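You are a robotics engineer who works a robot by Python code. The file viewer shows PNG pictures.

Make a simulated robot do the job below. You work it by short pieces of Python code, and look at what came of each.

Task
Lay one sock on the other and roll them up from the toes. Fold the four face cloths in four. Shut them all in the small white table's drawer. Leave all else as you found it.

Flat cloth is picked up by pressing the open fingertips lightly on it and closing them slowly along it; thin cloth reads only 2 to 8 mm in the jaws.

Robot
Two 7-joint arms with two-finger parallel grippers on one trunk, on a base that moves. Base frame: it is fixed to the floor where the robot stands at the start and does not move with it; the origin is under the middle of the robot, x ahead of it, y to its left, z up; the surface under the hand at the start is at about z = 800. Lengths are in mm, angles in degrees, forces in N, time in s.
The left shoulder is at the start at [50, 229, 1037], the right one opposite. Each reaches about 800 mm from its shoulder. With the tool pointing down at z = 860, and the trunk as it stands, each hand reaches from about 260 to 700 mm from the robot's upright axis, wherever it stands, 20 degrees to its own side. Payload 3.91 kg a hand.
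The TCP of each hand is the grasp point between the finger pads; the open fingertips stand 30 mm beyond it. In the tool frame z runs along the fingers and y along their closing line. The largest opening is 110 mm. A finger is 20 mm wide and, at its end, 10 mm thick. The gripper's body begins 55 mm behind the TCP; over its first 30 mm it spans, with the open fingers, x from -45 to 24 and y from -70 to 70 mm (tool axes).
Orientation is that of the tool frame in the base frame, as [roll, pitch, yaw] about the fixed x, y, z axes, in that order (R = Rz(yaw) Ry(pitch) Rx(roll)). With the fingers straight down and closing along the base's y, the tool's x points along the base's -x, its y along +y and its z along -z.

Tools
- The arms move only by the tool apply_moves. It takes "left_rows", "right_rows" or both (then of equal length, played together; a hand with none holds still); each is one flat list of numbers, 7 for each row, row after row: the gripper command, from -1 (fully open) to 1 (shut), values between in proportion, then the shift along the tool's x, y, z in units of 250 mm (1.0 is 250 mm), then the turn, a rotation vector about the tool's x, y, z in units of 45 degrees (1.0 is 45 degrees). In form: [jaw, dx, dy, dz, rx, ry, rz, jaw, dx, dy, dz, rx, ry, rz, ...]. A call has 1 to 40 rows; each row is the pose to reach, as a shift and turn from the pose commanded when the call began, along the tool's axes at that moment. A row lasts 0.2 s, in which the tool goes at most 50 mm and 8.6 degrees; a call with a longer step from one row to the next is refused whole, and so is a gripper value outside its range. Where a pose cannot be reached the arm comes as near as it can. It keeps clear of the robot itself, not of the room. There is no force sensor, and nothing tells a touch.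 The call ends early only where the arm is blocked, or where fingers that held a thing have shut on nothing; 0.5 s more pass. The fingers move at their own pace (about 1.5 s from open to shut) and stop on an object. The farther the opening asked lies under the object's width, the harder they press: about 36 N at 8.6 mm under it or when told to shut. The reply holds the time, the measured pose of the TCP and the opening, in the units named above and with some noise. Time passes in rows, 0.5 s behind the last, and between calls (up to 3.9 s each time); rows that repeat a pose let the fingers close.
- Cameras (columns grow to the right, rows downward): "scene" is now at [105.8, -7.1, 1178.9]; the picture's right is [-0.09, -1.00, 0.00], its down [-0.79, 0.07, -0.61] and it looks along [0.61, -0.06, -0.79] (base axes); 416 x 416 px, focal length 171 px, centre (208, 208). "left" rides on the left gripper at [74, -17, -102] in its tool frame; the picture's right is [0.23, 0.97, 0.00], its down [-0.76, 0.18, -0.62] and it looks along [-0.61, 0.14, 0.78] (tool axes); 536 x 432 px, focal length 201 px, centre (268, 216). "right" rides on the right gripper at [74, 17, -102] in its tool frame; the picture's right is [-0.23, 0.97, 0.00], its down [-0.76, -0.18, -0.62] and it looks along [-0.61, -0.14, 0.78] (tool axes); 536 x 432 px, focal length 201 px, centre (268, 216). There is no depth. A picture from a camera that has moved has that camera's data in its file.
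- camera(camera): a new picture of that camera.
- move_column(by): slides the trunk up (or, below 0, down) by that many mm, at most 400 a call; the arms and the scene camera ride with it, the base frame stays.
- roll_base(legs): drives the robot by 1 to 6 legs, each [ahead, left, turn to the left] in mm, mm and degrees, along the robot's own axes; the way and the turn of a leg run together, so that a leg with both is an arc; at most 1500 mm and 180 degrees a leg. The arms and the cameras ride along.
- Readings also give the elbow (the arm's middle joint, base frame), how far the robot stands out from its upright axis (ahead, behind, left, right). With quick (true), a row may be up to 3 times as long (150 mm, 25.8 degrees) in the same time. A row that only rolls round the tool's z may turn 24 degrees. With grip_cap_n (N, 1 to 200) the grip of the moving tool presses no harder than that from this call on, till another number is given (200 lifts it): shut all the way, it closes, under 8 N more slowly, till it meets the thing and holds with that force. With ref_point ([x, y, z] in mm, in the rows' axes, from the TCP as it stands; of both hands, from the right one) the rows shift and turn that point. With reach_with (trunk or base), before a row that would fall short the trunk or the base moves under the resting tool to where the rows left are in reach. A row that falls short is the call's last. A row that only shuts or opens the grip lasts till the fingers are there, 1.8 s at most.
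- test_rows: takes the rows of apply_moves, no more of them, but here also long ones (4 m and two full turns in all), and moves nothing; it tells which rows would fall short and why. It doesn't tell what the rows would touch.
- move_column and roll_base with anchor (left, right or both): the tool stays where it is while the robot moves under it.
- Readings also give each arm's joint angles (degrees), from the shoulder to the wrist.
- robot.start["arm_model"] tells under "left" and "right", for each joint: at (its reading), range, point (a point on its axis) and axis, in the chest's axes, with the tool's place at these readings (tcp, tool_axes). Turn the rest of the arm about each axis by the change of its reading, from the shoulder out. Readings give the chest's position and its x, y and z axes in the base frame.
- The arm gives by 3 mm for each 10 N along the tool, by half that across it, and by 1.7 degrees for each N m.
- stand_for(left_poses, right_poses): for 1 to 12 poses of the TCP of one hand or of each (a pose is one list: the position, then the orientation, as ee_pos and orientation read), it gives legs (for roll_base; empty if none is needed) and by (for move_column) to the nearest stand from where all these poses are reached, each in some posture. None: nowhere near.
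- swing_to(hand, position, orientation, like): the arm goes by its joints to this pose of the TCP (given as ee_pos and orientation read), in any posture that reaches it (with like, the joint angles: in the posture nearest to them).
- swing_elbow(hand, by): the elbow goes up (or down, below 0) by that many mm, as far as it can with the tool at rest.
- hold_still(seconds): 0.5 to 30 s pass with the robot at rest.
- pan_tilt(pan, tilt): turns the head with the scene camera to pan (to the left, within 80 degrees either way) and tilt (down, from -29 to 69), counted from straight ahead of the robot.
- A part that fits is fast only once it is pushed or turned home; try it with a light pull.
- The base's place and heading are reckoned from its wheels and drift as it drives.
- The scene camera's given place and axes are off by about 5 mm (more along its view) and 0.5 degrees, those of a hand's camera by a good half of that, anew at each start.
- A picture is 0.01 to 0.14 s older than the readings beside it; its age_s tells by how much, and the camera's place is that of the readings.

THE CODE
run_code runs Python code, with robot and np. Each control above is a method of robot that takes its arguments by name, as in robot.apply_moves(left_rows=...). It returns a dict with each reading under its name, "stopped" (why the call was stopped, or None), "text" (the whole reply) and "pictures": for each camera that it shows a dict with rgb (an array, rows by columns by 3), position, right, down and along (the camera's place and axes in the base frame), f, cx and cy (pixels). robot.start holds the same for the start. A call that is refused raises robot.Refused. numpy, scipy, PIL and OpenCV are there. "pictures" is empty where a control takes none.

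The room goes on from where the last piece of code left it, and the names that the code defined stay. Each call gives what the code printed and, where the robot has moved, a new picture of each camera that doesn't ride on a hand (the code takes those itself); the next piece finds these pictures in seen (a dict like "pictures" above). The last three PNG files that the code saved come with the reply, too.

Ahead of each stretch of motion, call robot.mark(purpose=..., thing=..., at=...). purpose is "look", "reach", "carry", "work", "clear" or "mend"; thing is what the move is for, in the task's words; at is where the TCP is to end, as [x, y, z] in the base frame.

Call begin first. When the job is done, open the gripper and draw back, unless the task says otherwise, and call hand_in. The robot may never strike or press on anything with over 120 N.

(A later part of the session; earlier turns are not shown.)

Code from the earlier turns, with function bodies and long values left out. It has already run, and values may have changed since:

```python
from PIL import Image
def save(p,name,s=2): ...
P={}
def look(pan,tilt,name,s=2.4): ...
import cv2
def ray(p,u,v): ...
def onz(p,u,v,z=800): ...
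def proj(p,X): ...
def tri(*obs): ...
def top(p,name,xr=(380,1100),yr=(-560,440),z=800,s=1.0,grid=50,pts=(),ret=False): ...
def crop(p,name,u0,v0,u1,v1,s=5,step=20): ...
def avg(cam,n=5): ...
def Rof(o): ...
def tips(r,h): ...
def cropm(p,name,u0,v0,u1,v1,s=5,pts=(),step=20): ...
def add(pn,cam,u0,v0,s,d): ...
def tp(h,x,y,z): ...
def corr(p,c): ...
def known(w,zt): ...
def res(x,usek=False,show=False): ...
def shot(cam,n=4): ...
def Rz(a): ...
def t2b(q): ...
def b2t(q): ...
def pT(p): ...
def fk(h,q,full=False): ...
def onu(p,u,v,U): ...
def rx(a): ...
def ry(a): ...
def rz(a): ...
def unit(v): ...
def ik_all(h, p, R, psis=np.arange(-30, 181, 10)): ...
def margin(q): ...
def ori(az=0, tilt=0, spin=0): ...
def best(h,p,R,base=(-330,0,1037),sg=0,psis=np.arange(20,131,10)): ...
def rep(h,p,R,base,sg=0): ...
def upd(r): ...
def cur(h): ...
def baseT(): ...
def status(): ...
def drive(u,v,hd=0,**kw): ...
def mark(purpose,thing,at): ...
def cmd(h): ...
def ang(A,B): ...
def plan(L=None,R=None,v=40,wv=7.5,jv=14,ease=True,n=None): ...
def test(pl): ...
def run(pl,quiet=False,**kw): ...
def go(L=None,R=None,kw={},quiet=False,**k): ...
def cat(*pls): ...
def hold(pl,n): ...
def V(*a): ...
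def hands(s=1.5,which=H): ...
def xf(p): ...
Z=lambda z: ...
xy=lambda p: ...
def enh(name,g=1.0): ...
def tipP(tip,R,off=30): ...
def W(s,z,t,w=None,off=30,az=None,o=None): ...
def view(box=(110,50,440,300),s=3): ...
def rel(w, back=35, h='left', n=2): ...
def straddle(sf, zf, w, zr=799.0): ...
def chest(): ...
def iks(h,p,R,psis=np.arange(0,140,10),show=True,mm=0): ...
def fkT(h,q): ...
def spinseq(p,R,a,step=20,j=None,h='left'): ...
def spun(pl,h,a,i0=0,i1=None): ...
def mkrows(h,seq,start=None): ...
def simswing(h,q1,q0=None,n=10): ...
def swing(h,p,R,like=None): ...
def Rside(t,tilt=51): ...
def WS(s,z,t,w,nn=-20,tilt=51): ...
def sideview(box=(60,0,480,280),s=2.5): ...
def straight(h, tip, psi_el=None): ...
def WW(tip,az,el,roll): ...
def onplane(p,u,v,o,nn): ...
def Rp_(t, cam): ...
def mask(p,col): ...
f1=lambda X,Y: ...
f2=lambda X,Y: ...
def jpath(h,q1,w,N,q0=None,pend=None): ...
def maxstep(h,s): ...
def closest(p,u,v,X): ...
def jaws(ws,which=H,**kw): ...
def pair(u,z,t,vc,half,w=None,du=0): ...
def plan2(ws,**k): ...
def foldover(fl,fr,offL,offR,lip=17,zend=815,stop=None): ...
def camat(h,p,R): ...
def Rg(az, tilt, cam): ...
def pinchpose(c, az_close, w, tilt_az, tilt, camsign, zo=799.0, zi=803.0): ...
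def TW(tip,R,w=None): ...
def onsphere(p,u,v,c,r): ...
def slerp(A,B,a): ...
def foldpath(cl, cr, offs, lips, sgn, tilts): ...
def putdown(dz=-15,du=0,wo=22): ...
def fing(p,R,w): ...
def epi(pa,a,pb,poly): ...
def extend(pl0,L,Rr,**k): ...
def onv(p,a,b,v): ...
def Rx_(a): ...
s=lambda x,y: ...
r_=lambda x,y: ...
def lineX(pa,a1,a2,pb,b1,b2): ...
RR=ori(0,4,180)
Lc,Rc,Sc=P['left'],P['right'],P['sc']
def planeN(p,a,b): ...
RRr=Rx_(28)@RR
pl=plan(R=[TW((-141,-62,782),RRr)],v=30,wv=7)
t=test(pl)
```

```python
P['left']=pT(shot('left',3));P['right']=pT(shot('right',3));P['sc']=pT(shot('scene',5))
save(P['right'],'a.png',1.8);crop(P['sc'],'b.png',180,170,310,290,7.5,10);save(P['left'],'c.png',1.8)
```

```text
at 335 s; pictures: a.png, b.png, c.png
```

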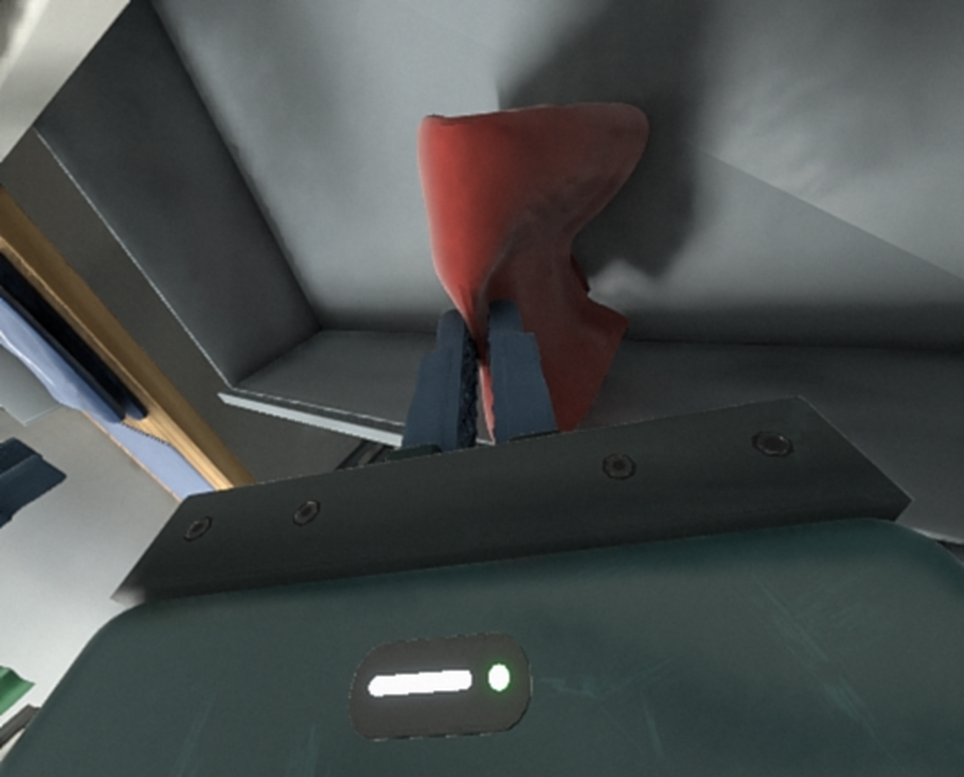

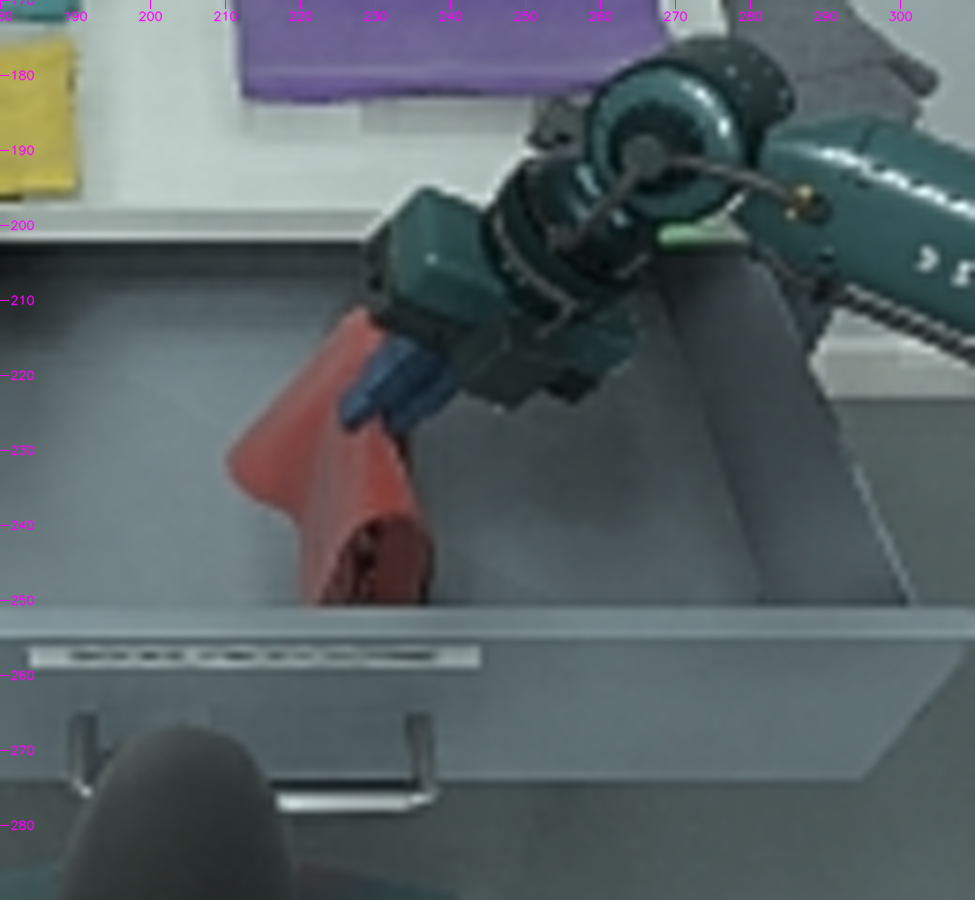

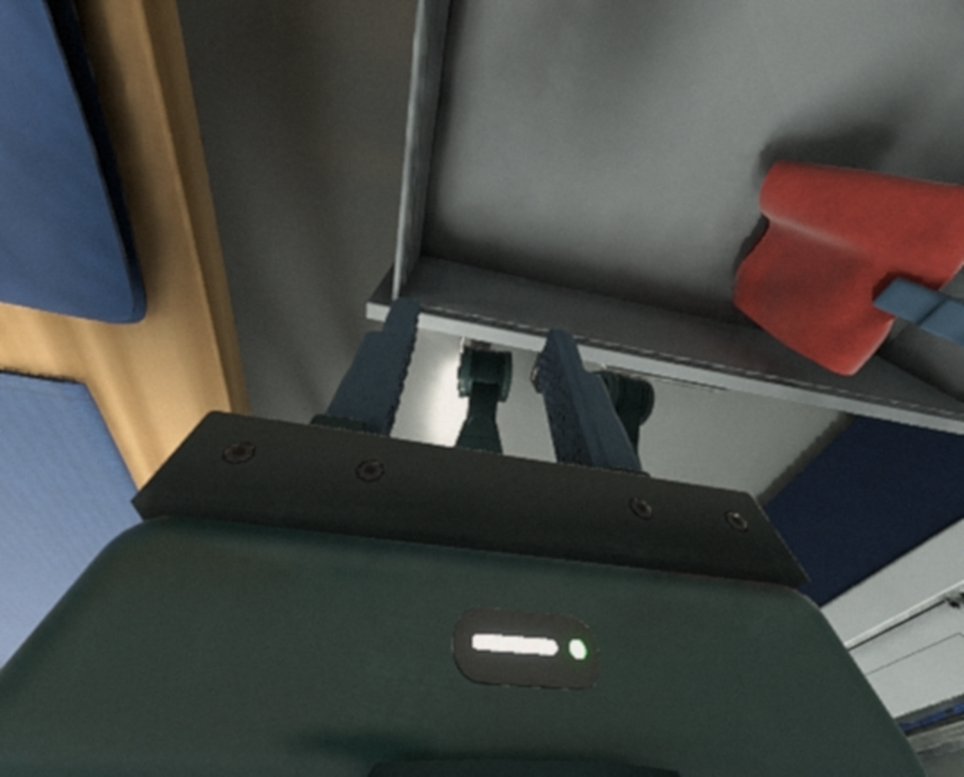

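```python
Lc,Rc,Sc=P['left'],P['right'],P['sc']
print('trail far',tri((Sc,210.2,231.5),(Lc,*r_(770,168))),'trail near',onz(Lc,*r_(737,300),660))
for z in(650,665,680): print(z,'lead far',onz(Rc,*r_(648,118),z),'lead near',onz(Rc,*r_(628,320),z),onz(Rc,*r_(588,290),z))
print('top near',tri((Sc,232,239),(Lc,*r_(848,374))))
```

```text
trail far (array([-81.7,   3.3, 669.4]), [0.8, 0.8]) trail near [-194.7  -50.7  660. ]
650 lead far [ -89.3 -102.4  650. ] lead near [-201.7  -92.1  650. ] [-179.1  -66.1  650. ]
665 lead far [ -88.6 -104.7  665. ] lead near [-194.1  -95.   665. ] [-172.8  -70.6  665. ]
680 lead far [ -88.  -106.9  680. ] lead near [-186.4  -97.9  680. ] [-166.6  -75.1  680. ]
top near (array([-202.7,  -67.9,  790.4]), [1.4, 1.4])
at 335 s; pictures: none, as the robot has not moved
```

```python
def RRo(a,R0=None): return Rx_(a)@(RR if R0 is None else R0)
pl=plan(R=[TW((-141,-52,752),RRo(28)),TW((-141,-98,738),RRo(26)),TW((-141,-160,730),RRo(20))],v=[20,26,26]);t=test(pl)
if 'every row' in t['text']:
    mark('work','red face cloth',[-143,-226,696]);run(pl)
P['left']=pT(shot('left',3));P['right']=pT(shot('right',3));P['sc']=pT(shot('scene',5))
save(P['right'],'a.png',1.8);crop(P['sc'],'b.png',190,170,320,290,7.5,10);crop(P['left'],'c.png',376,60,536,240,5)
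```

```text
7 rows: every row is in reach
right [-143.  -170.6  758.7] err [ 0.1 -0.4  0.6] 0.3deg w 7.3 q [  56   44  -74   87 -100   64   37]
at 337 s; pictures: scene, a.png, b.png, c.png
```

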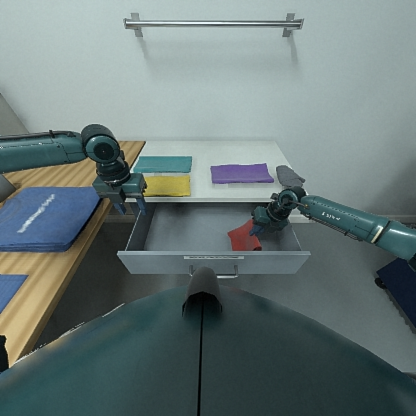

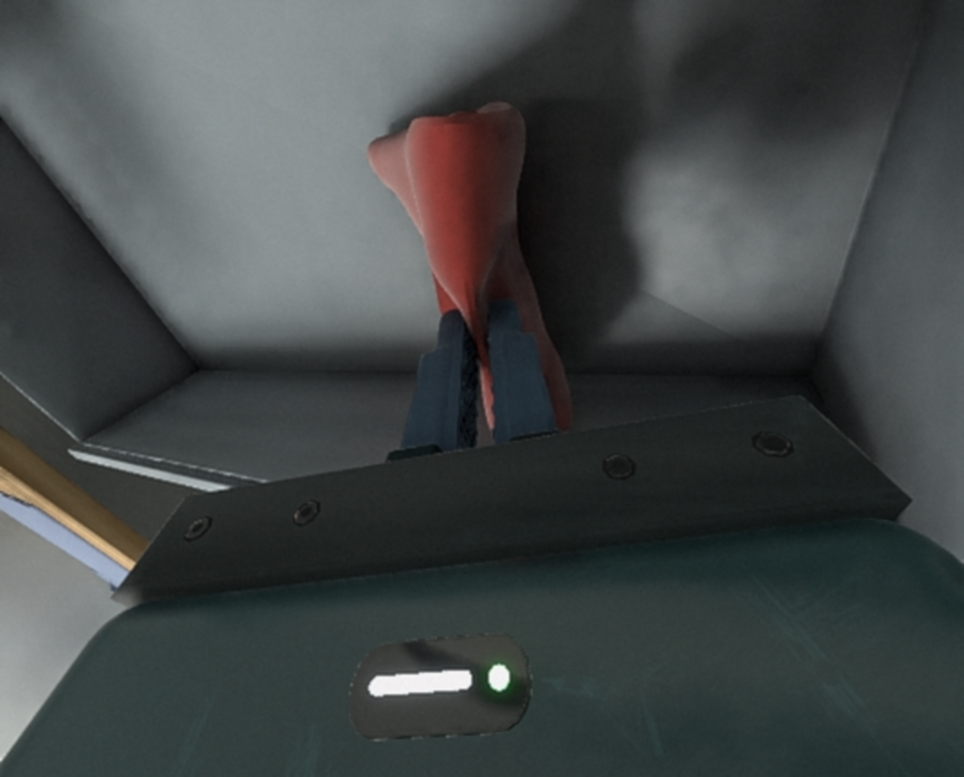

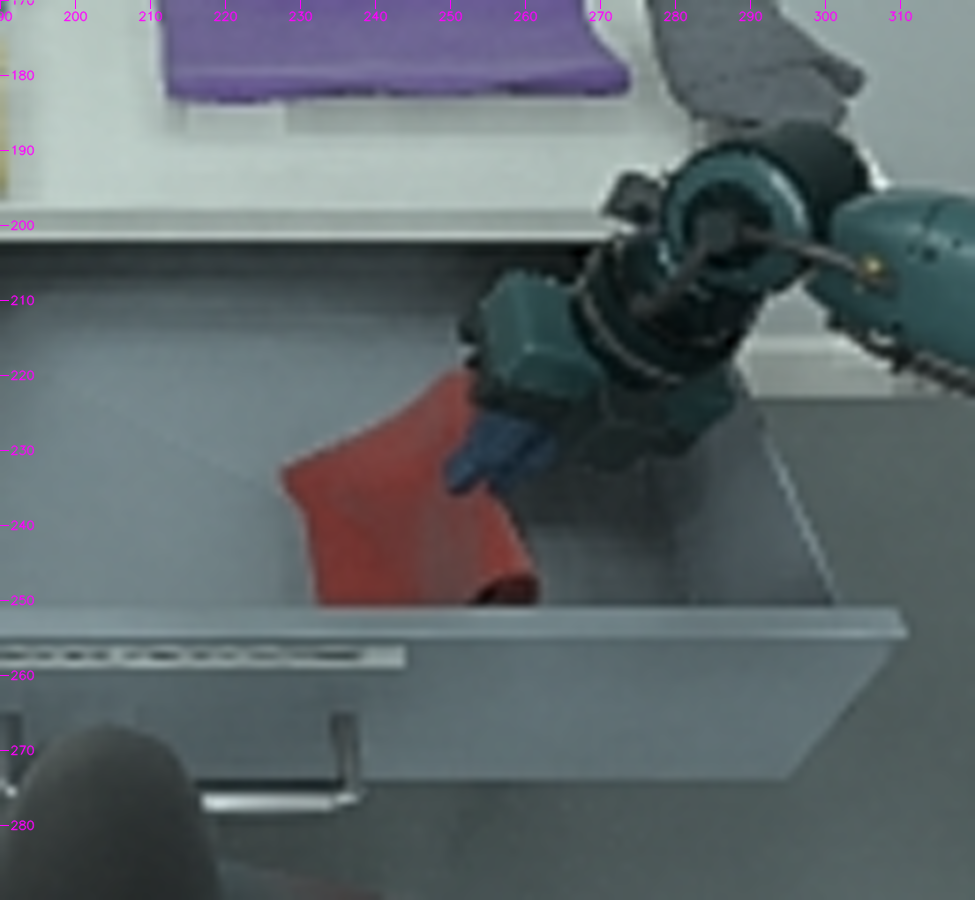

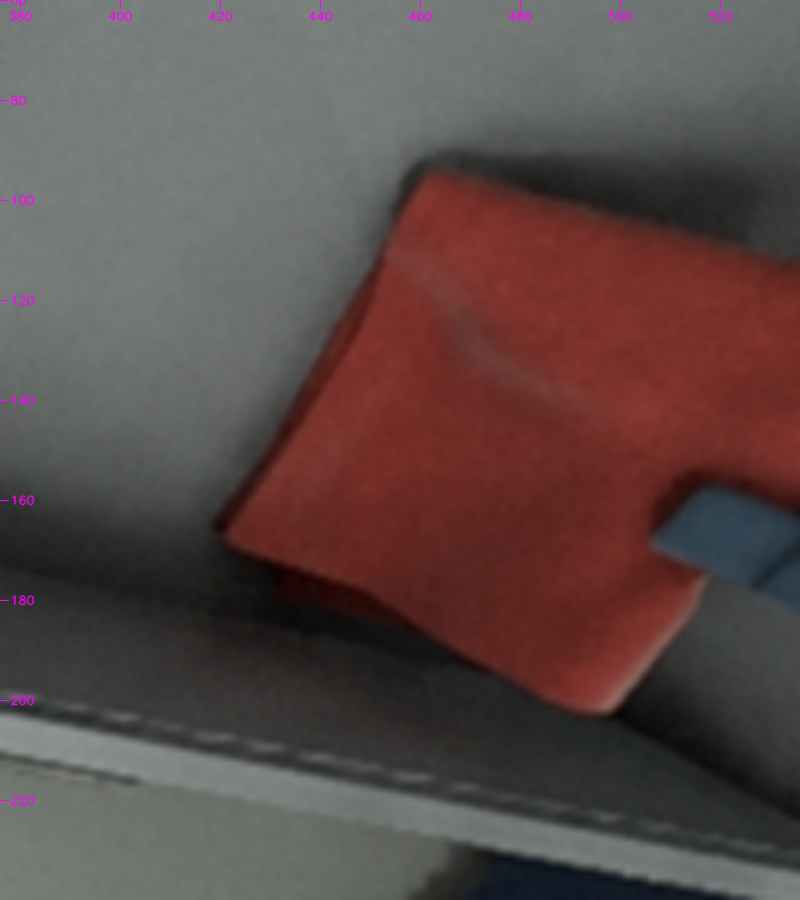

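```python
Lc,Rc,Sc=P['left'],P['right'],P['sc']
print('top far',tri((Sc,227.2,233),(Lc,461,94),(Rc,*r_(369,150))),'top near',onz(Lc,420,167,636),'bottom near',onz(Lc,431,180,629))
for z in(629,640,655): print('bottom far',onz(Rc,*r_(497,103),z))
print('wall',onz(Rc,*r_(812,372),626),onz(Rc,*r_(920,30),626),onu(Rc,*r_(812,372),-230))
crop(Rc,'a.png',180,30,340,260,4.2,10);enh('a.png',.4)
```

```text
top far (array([-68.3, -73.4, 640.2]), [0.8, 1.6, 1.1]) top near [-195.6  -92.3  636. ] bottom near [-217.9 -141.7  629. ]
bottom far [ -66.2 -148.4  629. ]
bottom far [ -66.9 -152.   640. ]
bottom far [ -67.7 -157.   655. ]
wall [-229.2 -306.2  626. ] [ -83.4 -304.7  626. ] [-230.  -306.6  624.8]
at 337 s; pictures: a.png
```

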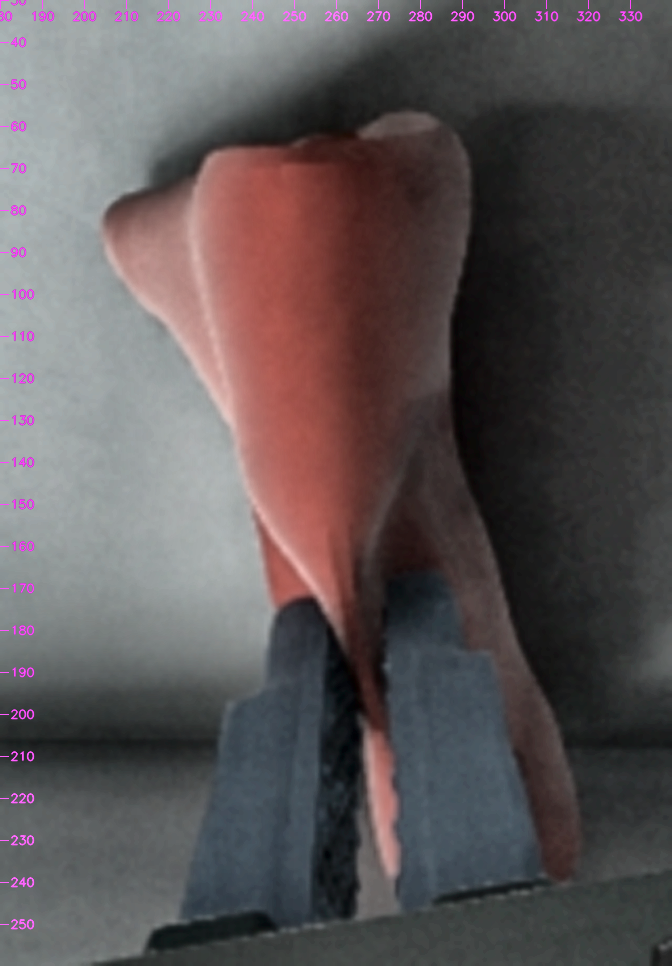

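```python
pl=plan(R=[TW((-141,-205,726),RRo(8)),TW((-141,-242,704),RRo(-4)),TW((-141,-263,676),RRo(-14)),TW((-141,-271,652),RRo(-22))],v=24,wv=6.5);t=test(pl)
if 'every row' in t['text']:
    mark('work','red face cloth',pl['right'][-1][0]);run(pl)
P['left']=pT(shot('left',3));P['right']=pT(shot('right',3));P['sc']=pT(shot('scene',5))
save(P['right'],'a.png',1.8);crop(P['sc'],'b.png',190,170,320,290,7.5,10);crop(P['left'],'c.png',376,60,536,240,5)
```

```text
8 rows: every row is in reach
right [-141.5 -259.   681.6] err [1.6 0.7 1.9] 0.3deg w 7.0 q [  59   34  -91   75 -130   80   50]
at 339 s; pictures: scene, a.png, b.png, c.png
```

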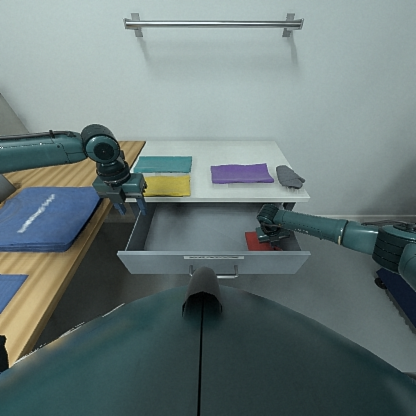

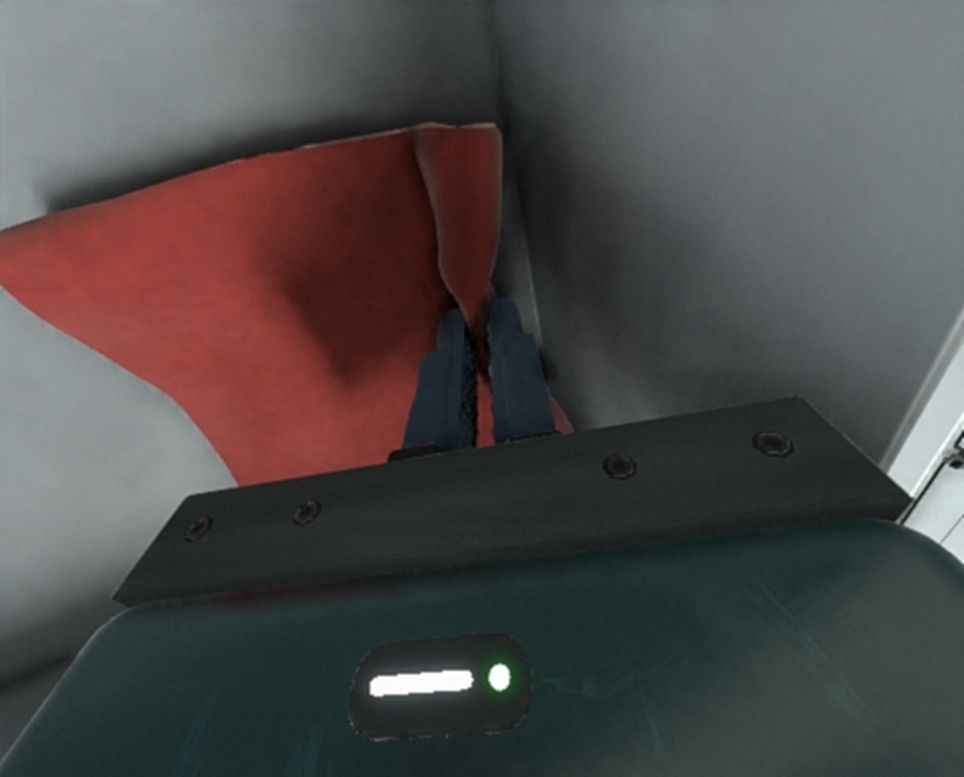

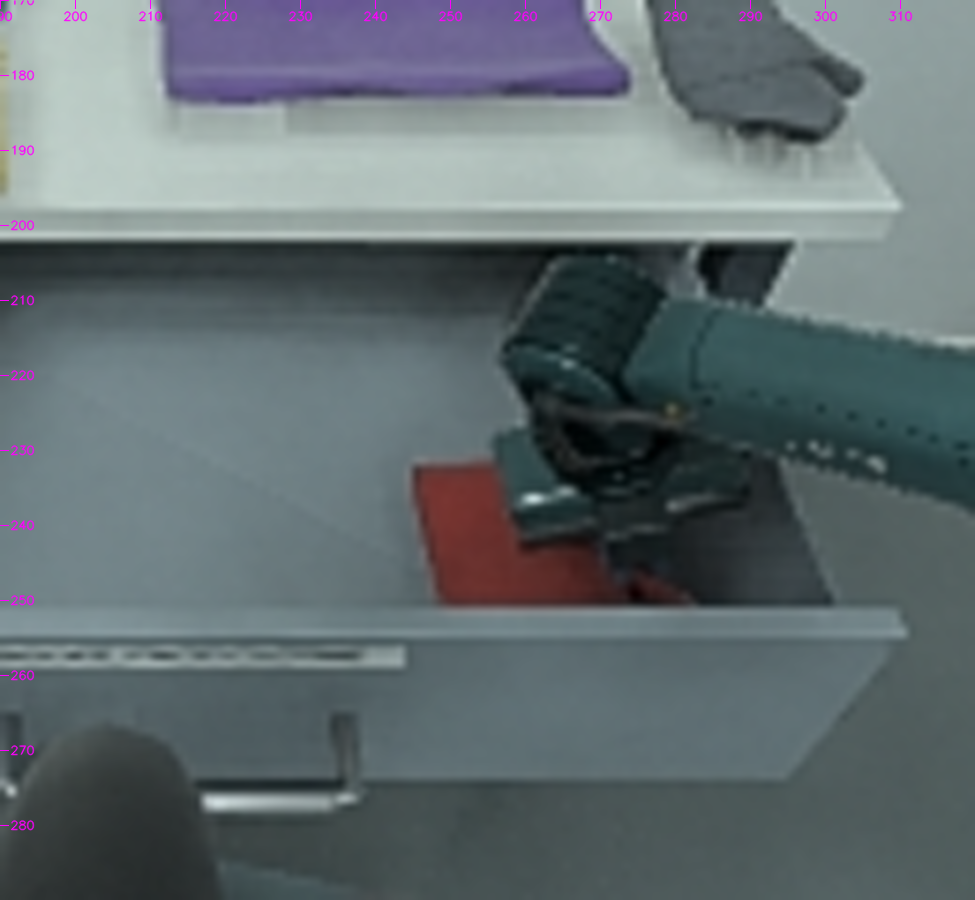

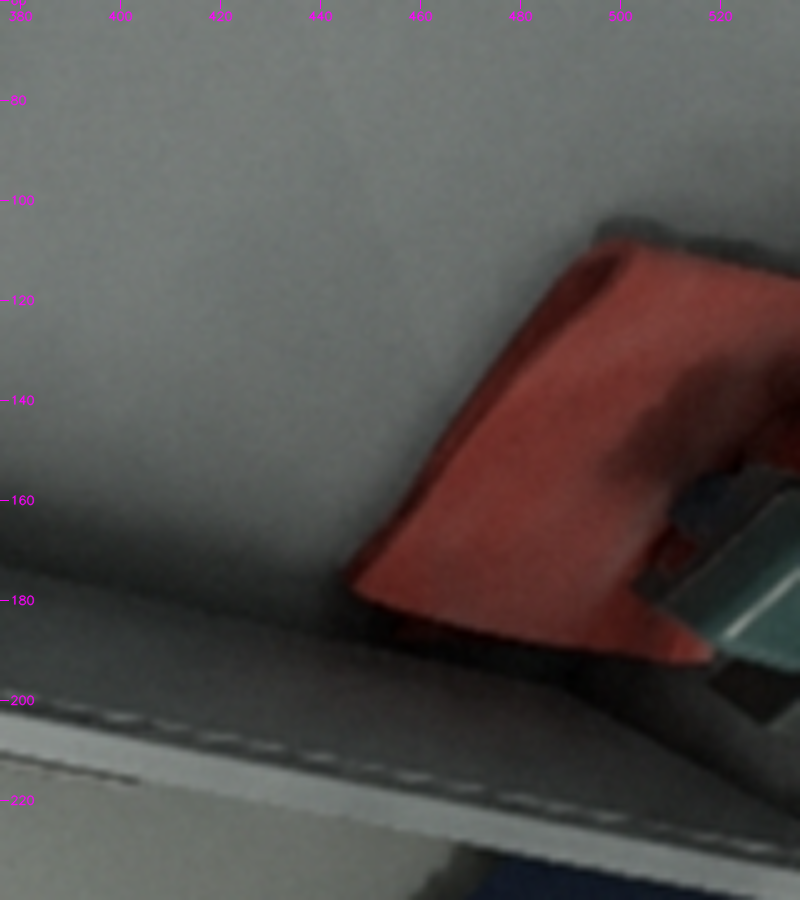

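```python
Lc,Rc,Sc=P['left'],P['right'],P['sc']
print('top far',tri((Sc,245,232.2),(Lc,498,108)),'top near',onz(Lc,446,178,642),'bottom near',onz(Lc,454,187,629))
crop(Lc,'c.png',416,90,536,210,8,10);enh('c.png',.6)
crop(Sc,'b.png',230,215,300,260,12,10);enh('b.png',.5)
```

```text
top far (array([ -69. , -153. ,  643.2]), [2.3, 2.3]) top near [-203.9 -157.1  642. ] bottom near [-221.7 -204.4  629. ]
at 339 s; pictures: c.png, b.png
```

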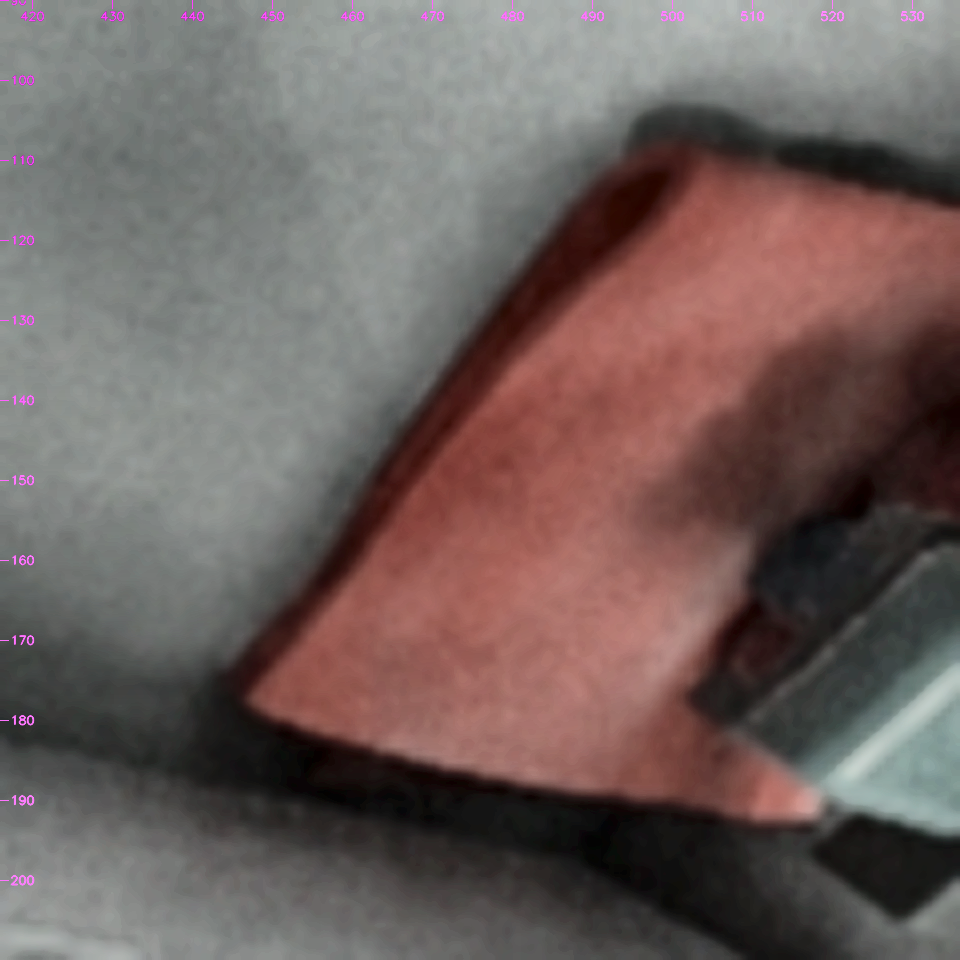

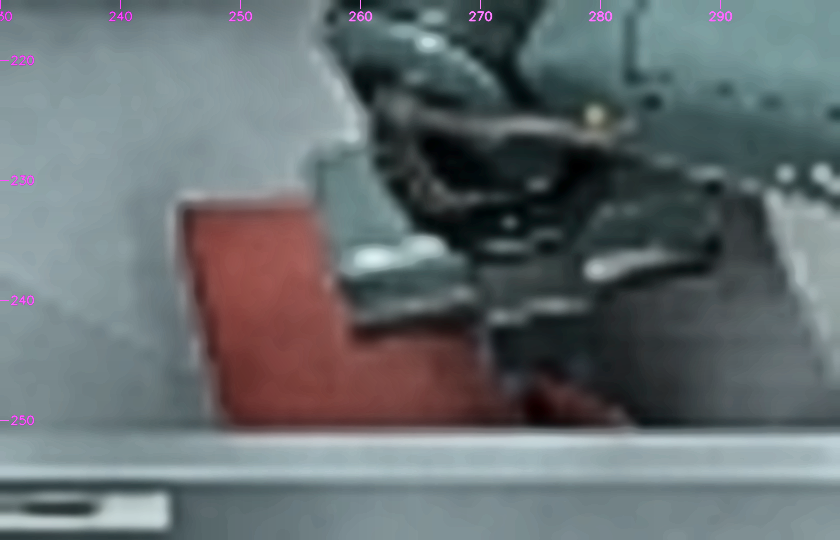

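```python
p,R=cmd('right')
mark('mend','red face cloth',[-141,-172,730])
run({'right':[(p+Z(2),R,16),(p+Z(3)+V(0,2,0),R,30),(p+Z(3)+V(0,2,0),R,30)]},True)
RV=ori(0,2,180)
pl=plan(R=[(p-R[:,2]*32+V(0,2,0),R,30),TW((-139,-172,705),RV,38)],v=[18,26]);t=test(pl)
if 'every row' in t['text']: run(pl)
P['left']=pT(shot('left',3));P['right']=pT(shot('right',3));P['sc']=pT(shot('scene',5))
save(P['right'],'a.png',1.8);top(P['right'],'b.png',(-240,-40),(-330,-90),640,4,20);crop(P['left'],'c.png',416,90,536,210,8,10);enh('c.png',.6)
```

```text
6 rows: every row is in reach
right [-139.6 -171.7  735.1] err [0.4 0.3 0.1] 0.2deg w 37.0 q [  60   35  -80   82 -115   77   48]
at 341 s; pictures: scene, a.png, b.png, c.png
```

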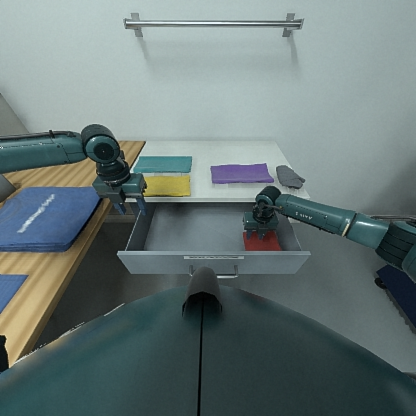

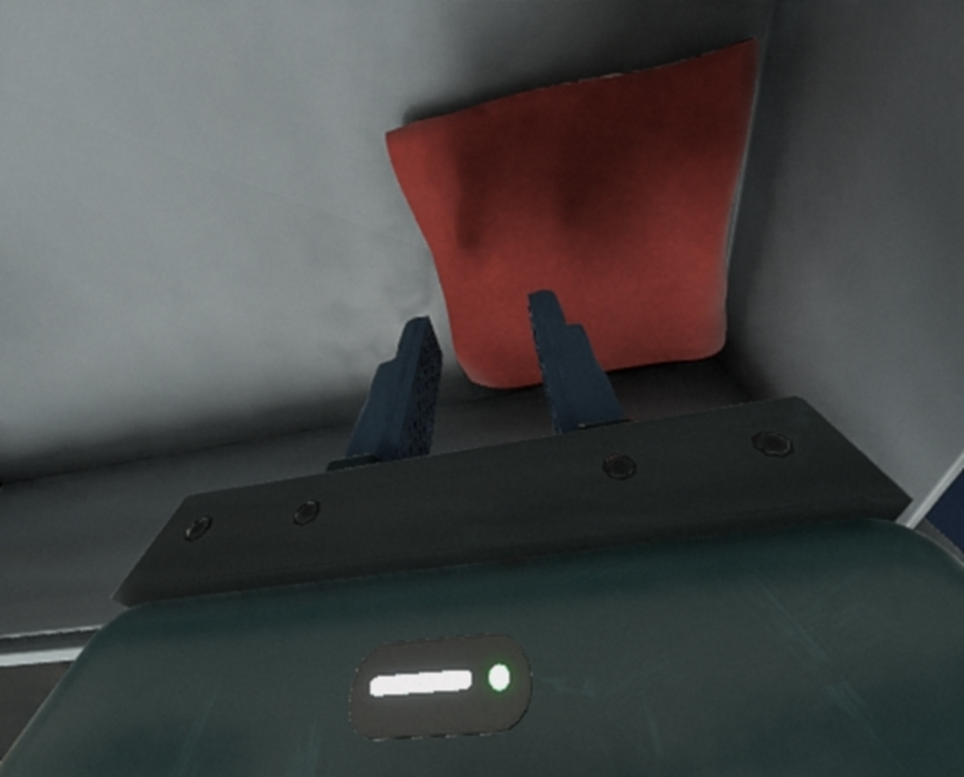

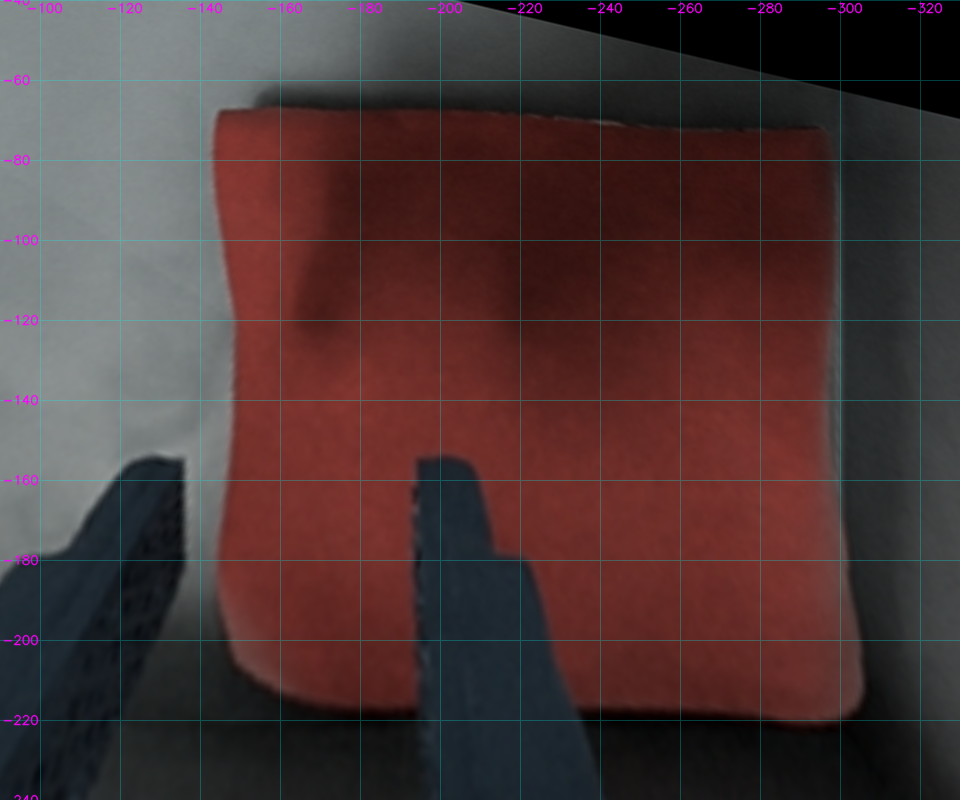

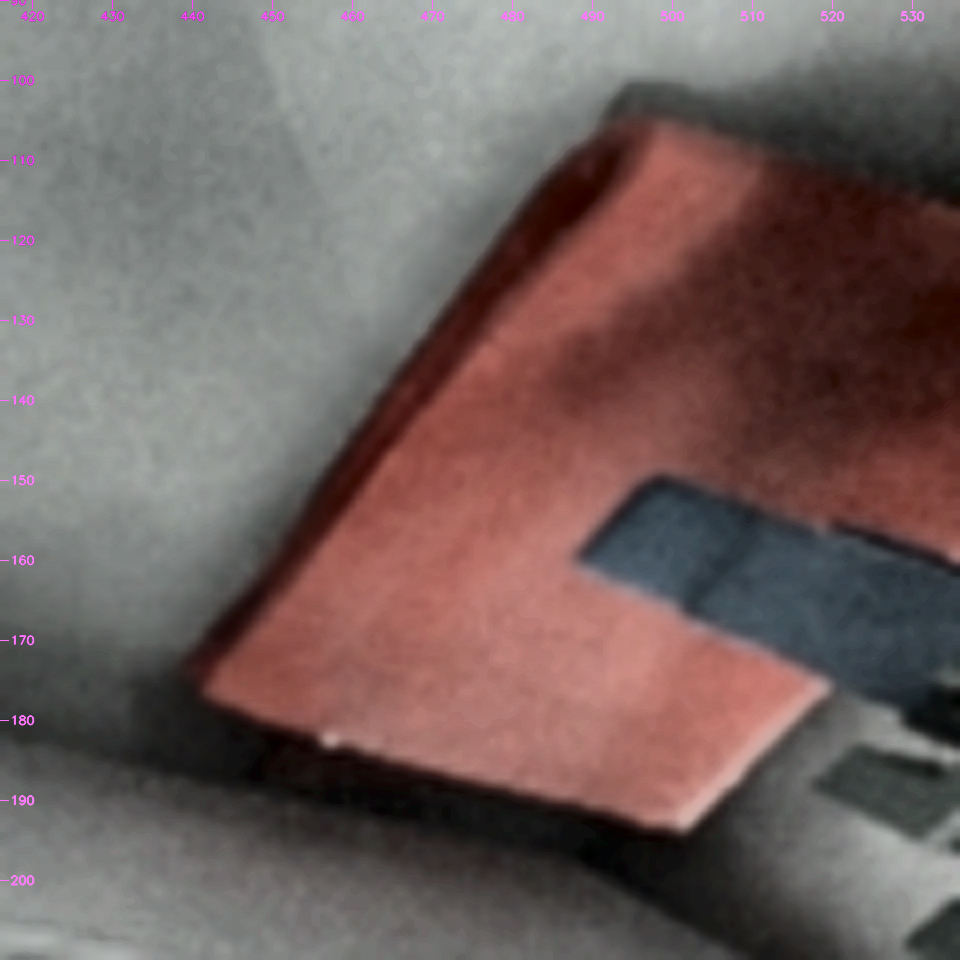

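```python
def edgepose(I,a,w,s=-1,R0=None):
    # I: inner fingertip's inner edge; s: direction (along v) from the outer to the inner finger; a: lean
    R=Rx_(s*a)@(ori(0,0,180) if R0 is None else R0);yin=V(0,s*np.cos(np.radians(a)),np.sin(np.radians(a)))
    return (np.array(I,float)-yin*w/2-30*R[:,2],R,w)
I=V(-144,-183,638.5)
pl=plan(R=[edgepose(I+Z(20),12,37),edgepose(I,12,37)],v=[25,8]);t=test(pl)
if 'every row' in t['text']: run(pl)
P['left']=pT(shot('left',3));P['right']=pT(shot('right',3))
crop(P['right'],'a.png',150,50,400,260,4,10);enh('a.png',.4);crop(P['left'],'c.png',416,90,536,210,8,10);enh('c.png',.6)
```

```text
6 rows: every row is in reach
right [-143.5 -158.5  668.1] err [0.5 0.2 4.1] 0.2deg w 37.5 q [  57   23  -87   68 -123   79   50]
at 343 s; pictures: scene, a.png, c.png
```

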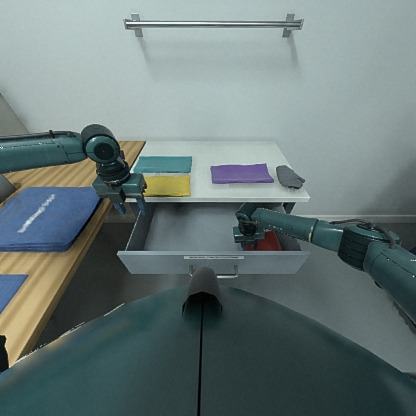

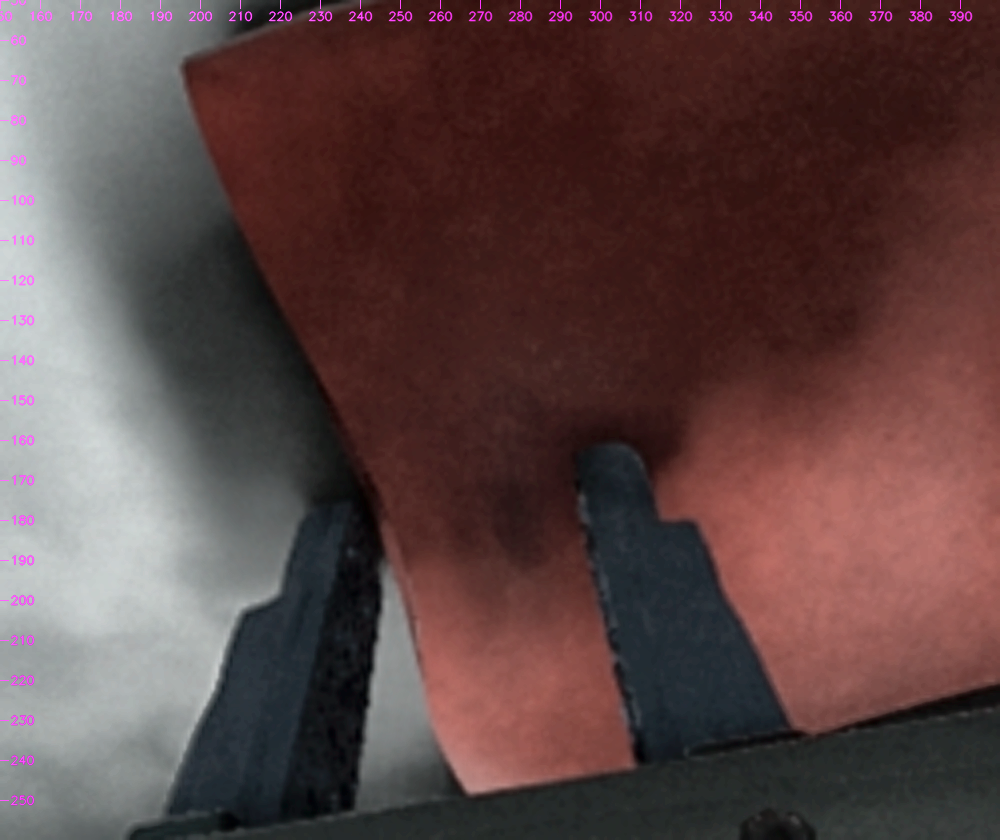

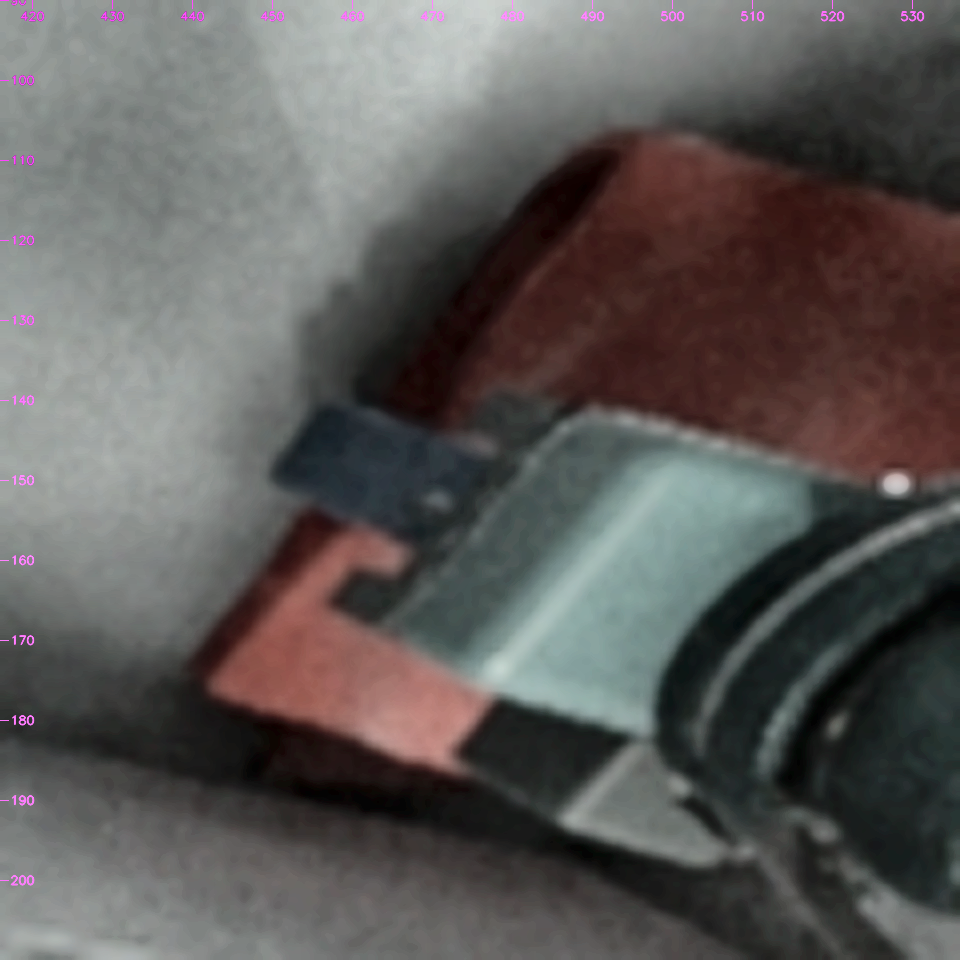

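```python
I=V(-144,-183,640)
run({'right':[edgepose(I,a,w) for a,w in((17.5,37),(19.5,32),(22,27),(23,21))]})
P['left']=pT(shot('left',3));P['right']=pT(shot('right',3))
crop(P['right'],'a.png',150,50,400,260,4,10);enh('a.png',.4);crop(P['left'],'c.png',416,90,536,210,8,10);enh('c.png',.6)
```

```text
right [-143.  -155.6  668.2] err [1.  6.1 4.7] 0.9deg w 21.3 q [  59   18  -92   64 -127   85   54]
at 344 s; pictures: scene, a.png, c.png
```

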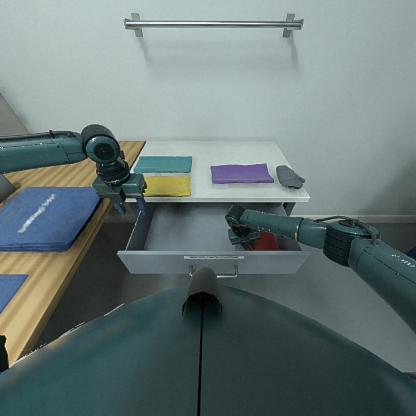

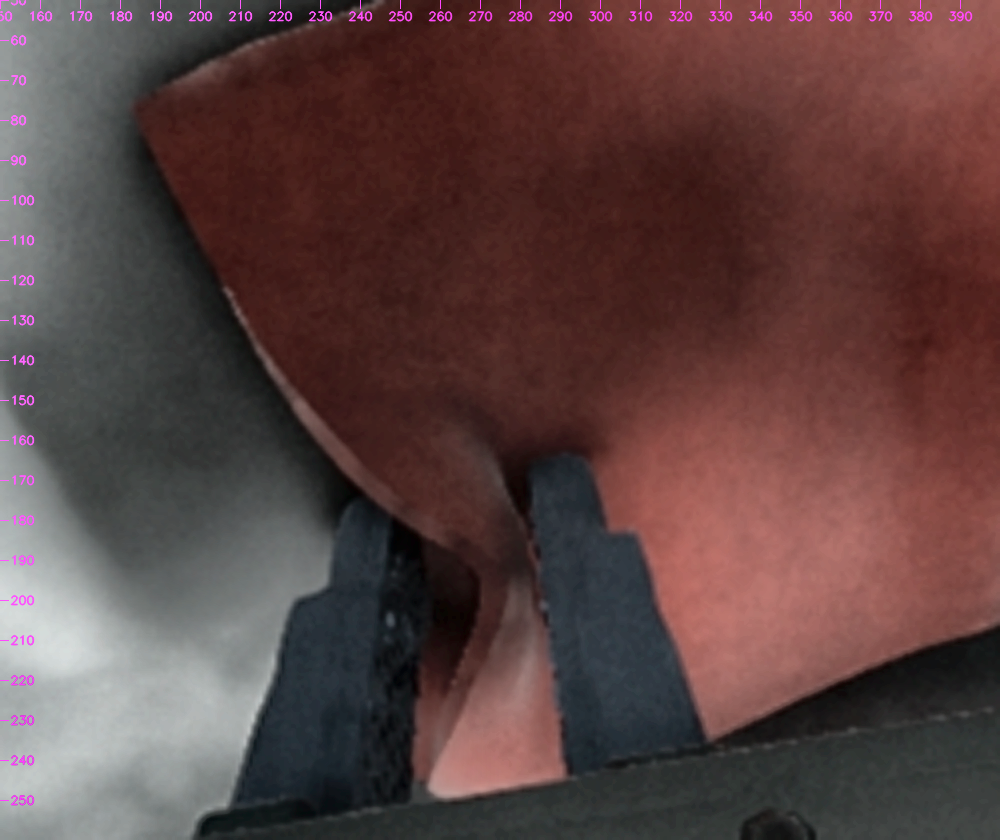

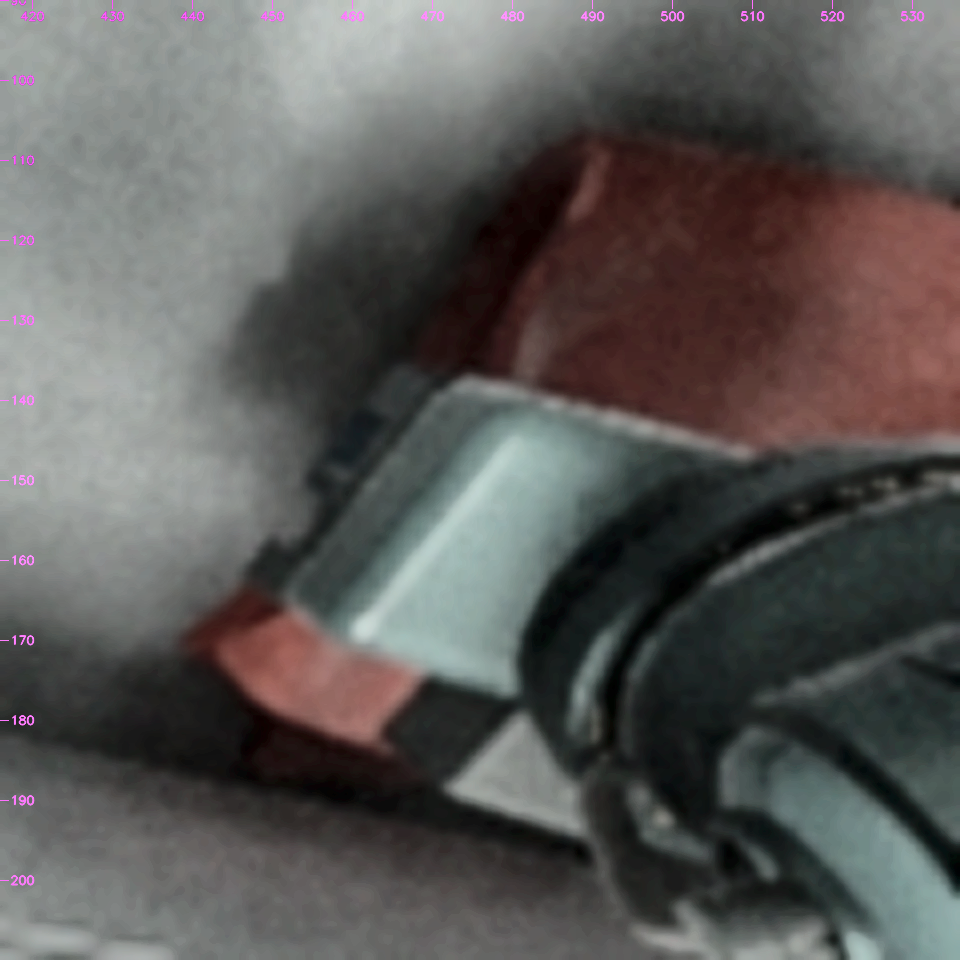

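```python
P['right']=pT(shot('right',8))
im=np.asarray(P['right']['rgb']).astype(float)[140:255,215:315]
im=255*(np.clip(im/140,0,1))**.55
Image.fromarray(cv2.resize(im.astype(np.uint8),None,fx=8,fy=8,interpolation=cv2.INTER_CUBIC)).save('a.png')
P['sc']=pT(shot('scene',8));crop(P['sc'],'b.png',220,210,300,260,11,10);enh('b.png',.5)
```

```text
at 344 s; pictures: a.png, b.png
```

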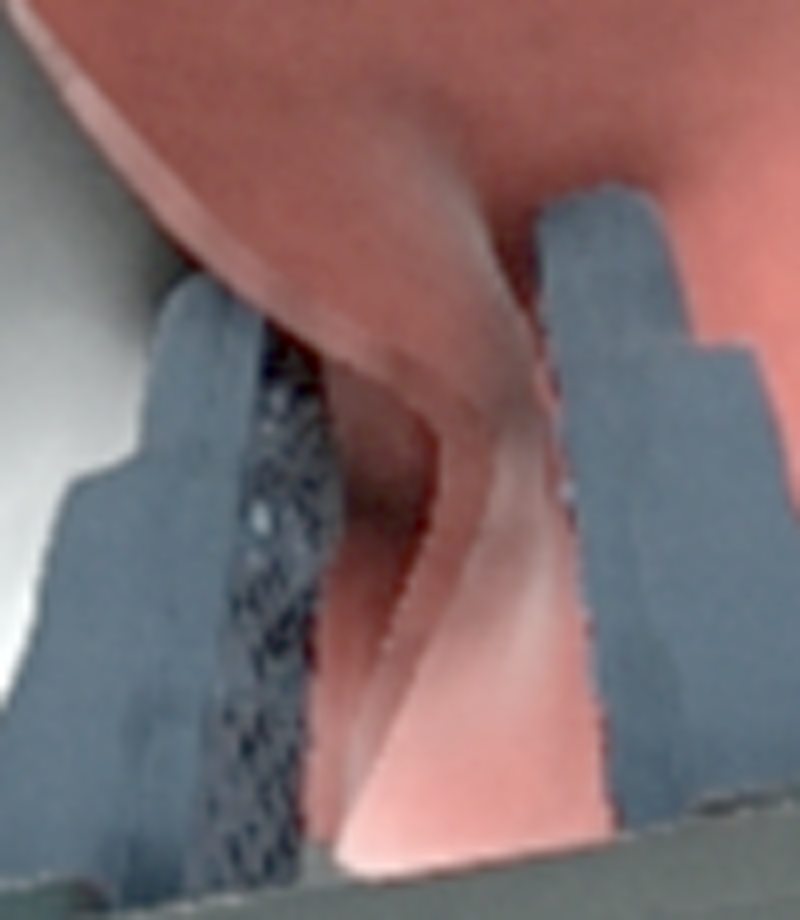

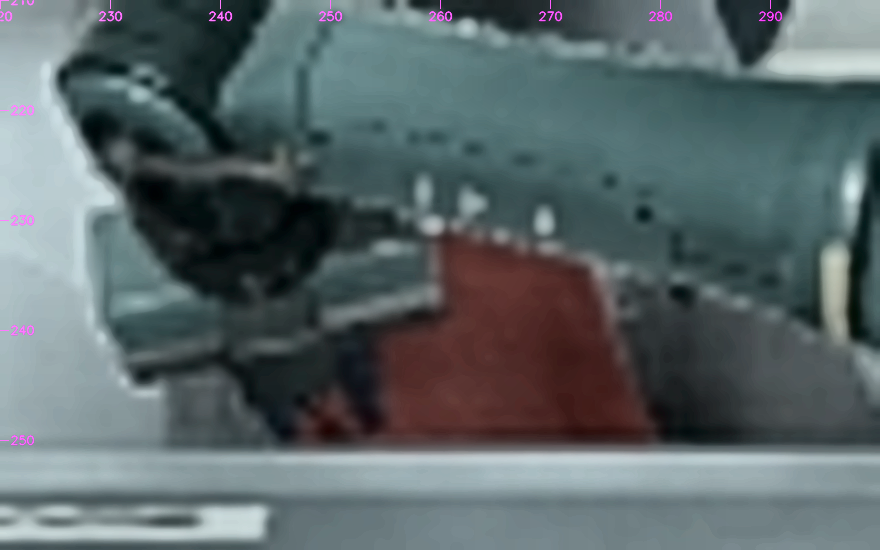

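```python
I2=I+V(0,3,1)
p_,R_,_=edgepose(I2,22,7)
run({'right':[edgepose(I2,22,14),(p_,R_,0),(p_,R_,0)]})
def gam(p,name,u0,v0,u1,v1,s,mx=140,g=.55):
    im=np.asarray(p['rgb']).astype(float)[v0:v1,u0:u1];im=255*(np.clip(im/mx,0,1))**g
    Image.fromarray(cv2.resize(im.astype(np.uint8),None,fx=s,fy=s,interpolation=cv2.INTER_CUBIC)).save(name)
P['right']=pT(shot('right',6));gam(P['right'],'a.png',170,60,360,260,4.5)
P['left']=pT(shot('left',6));gam(P['left'],'c.png',416,90,536,210,7)
```

```text
right [-143.5 -164.2  670.1] err [0.5 1.3 2.6] 0.4deg w 9.0 q [  59   19  -91   65 -127   85   54]
at 345 s; pictures: scene, a.png, c.png
```

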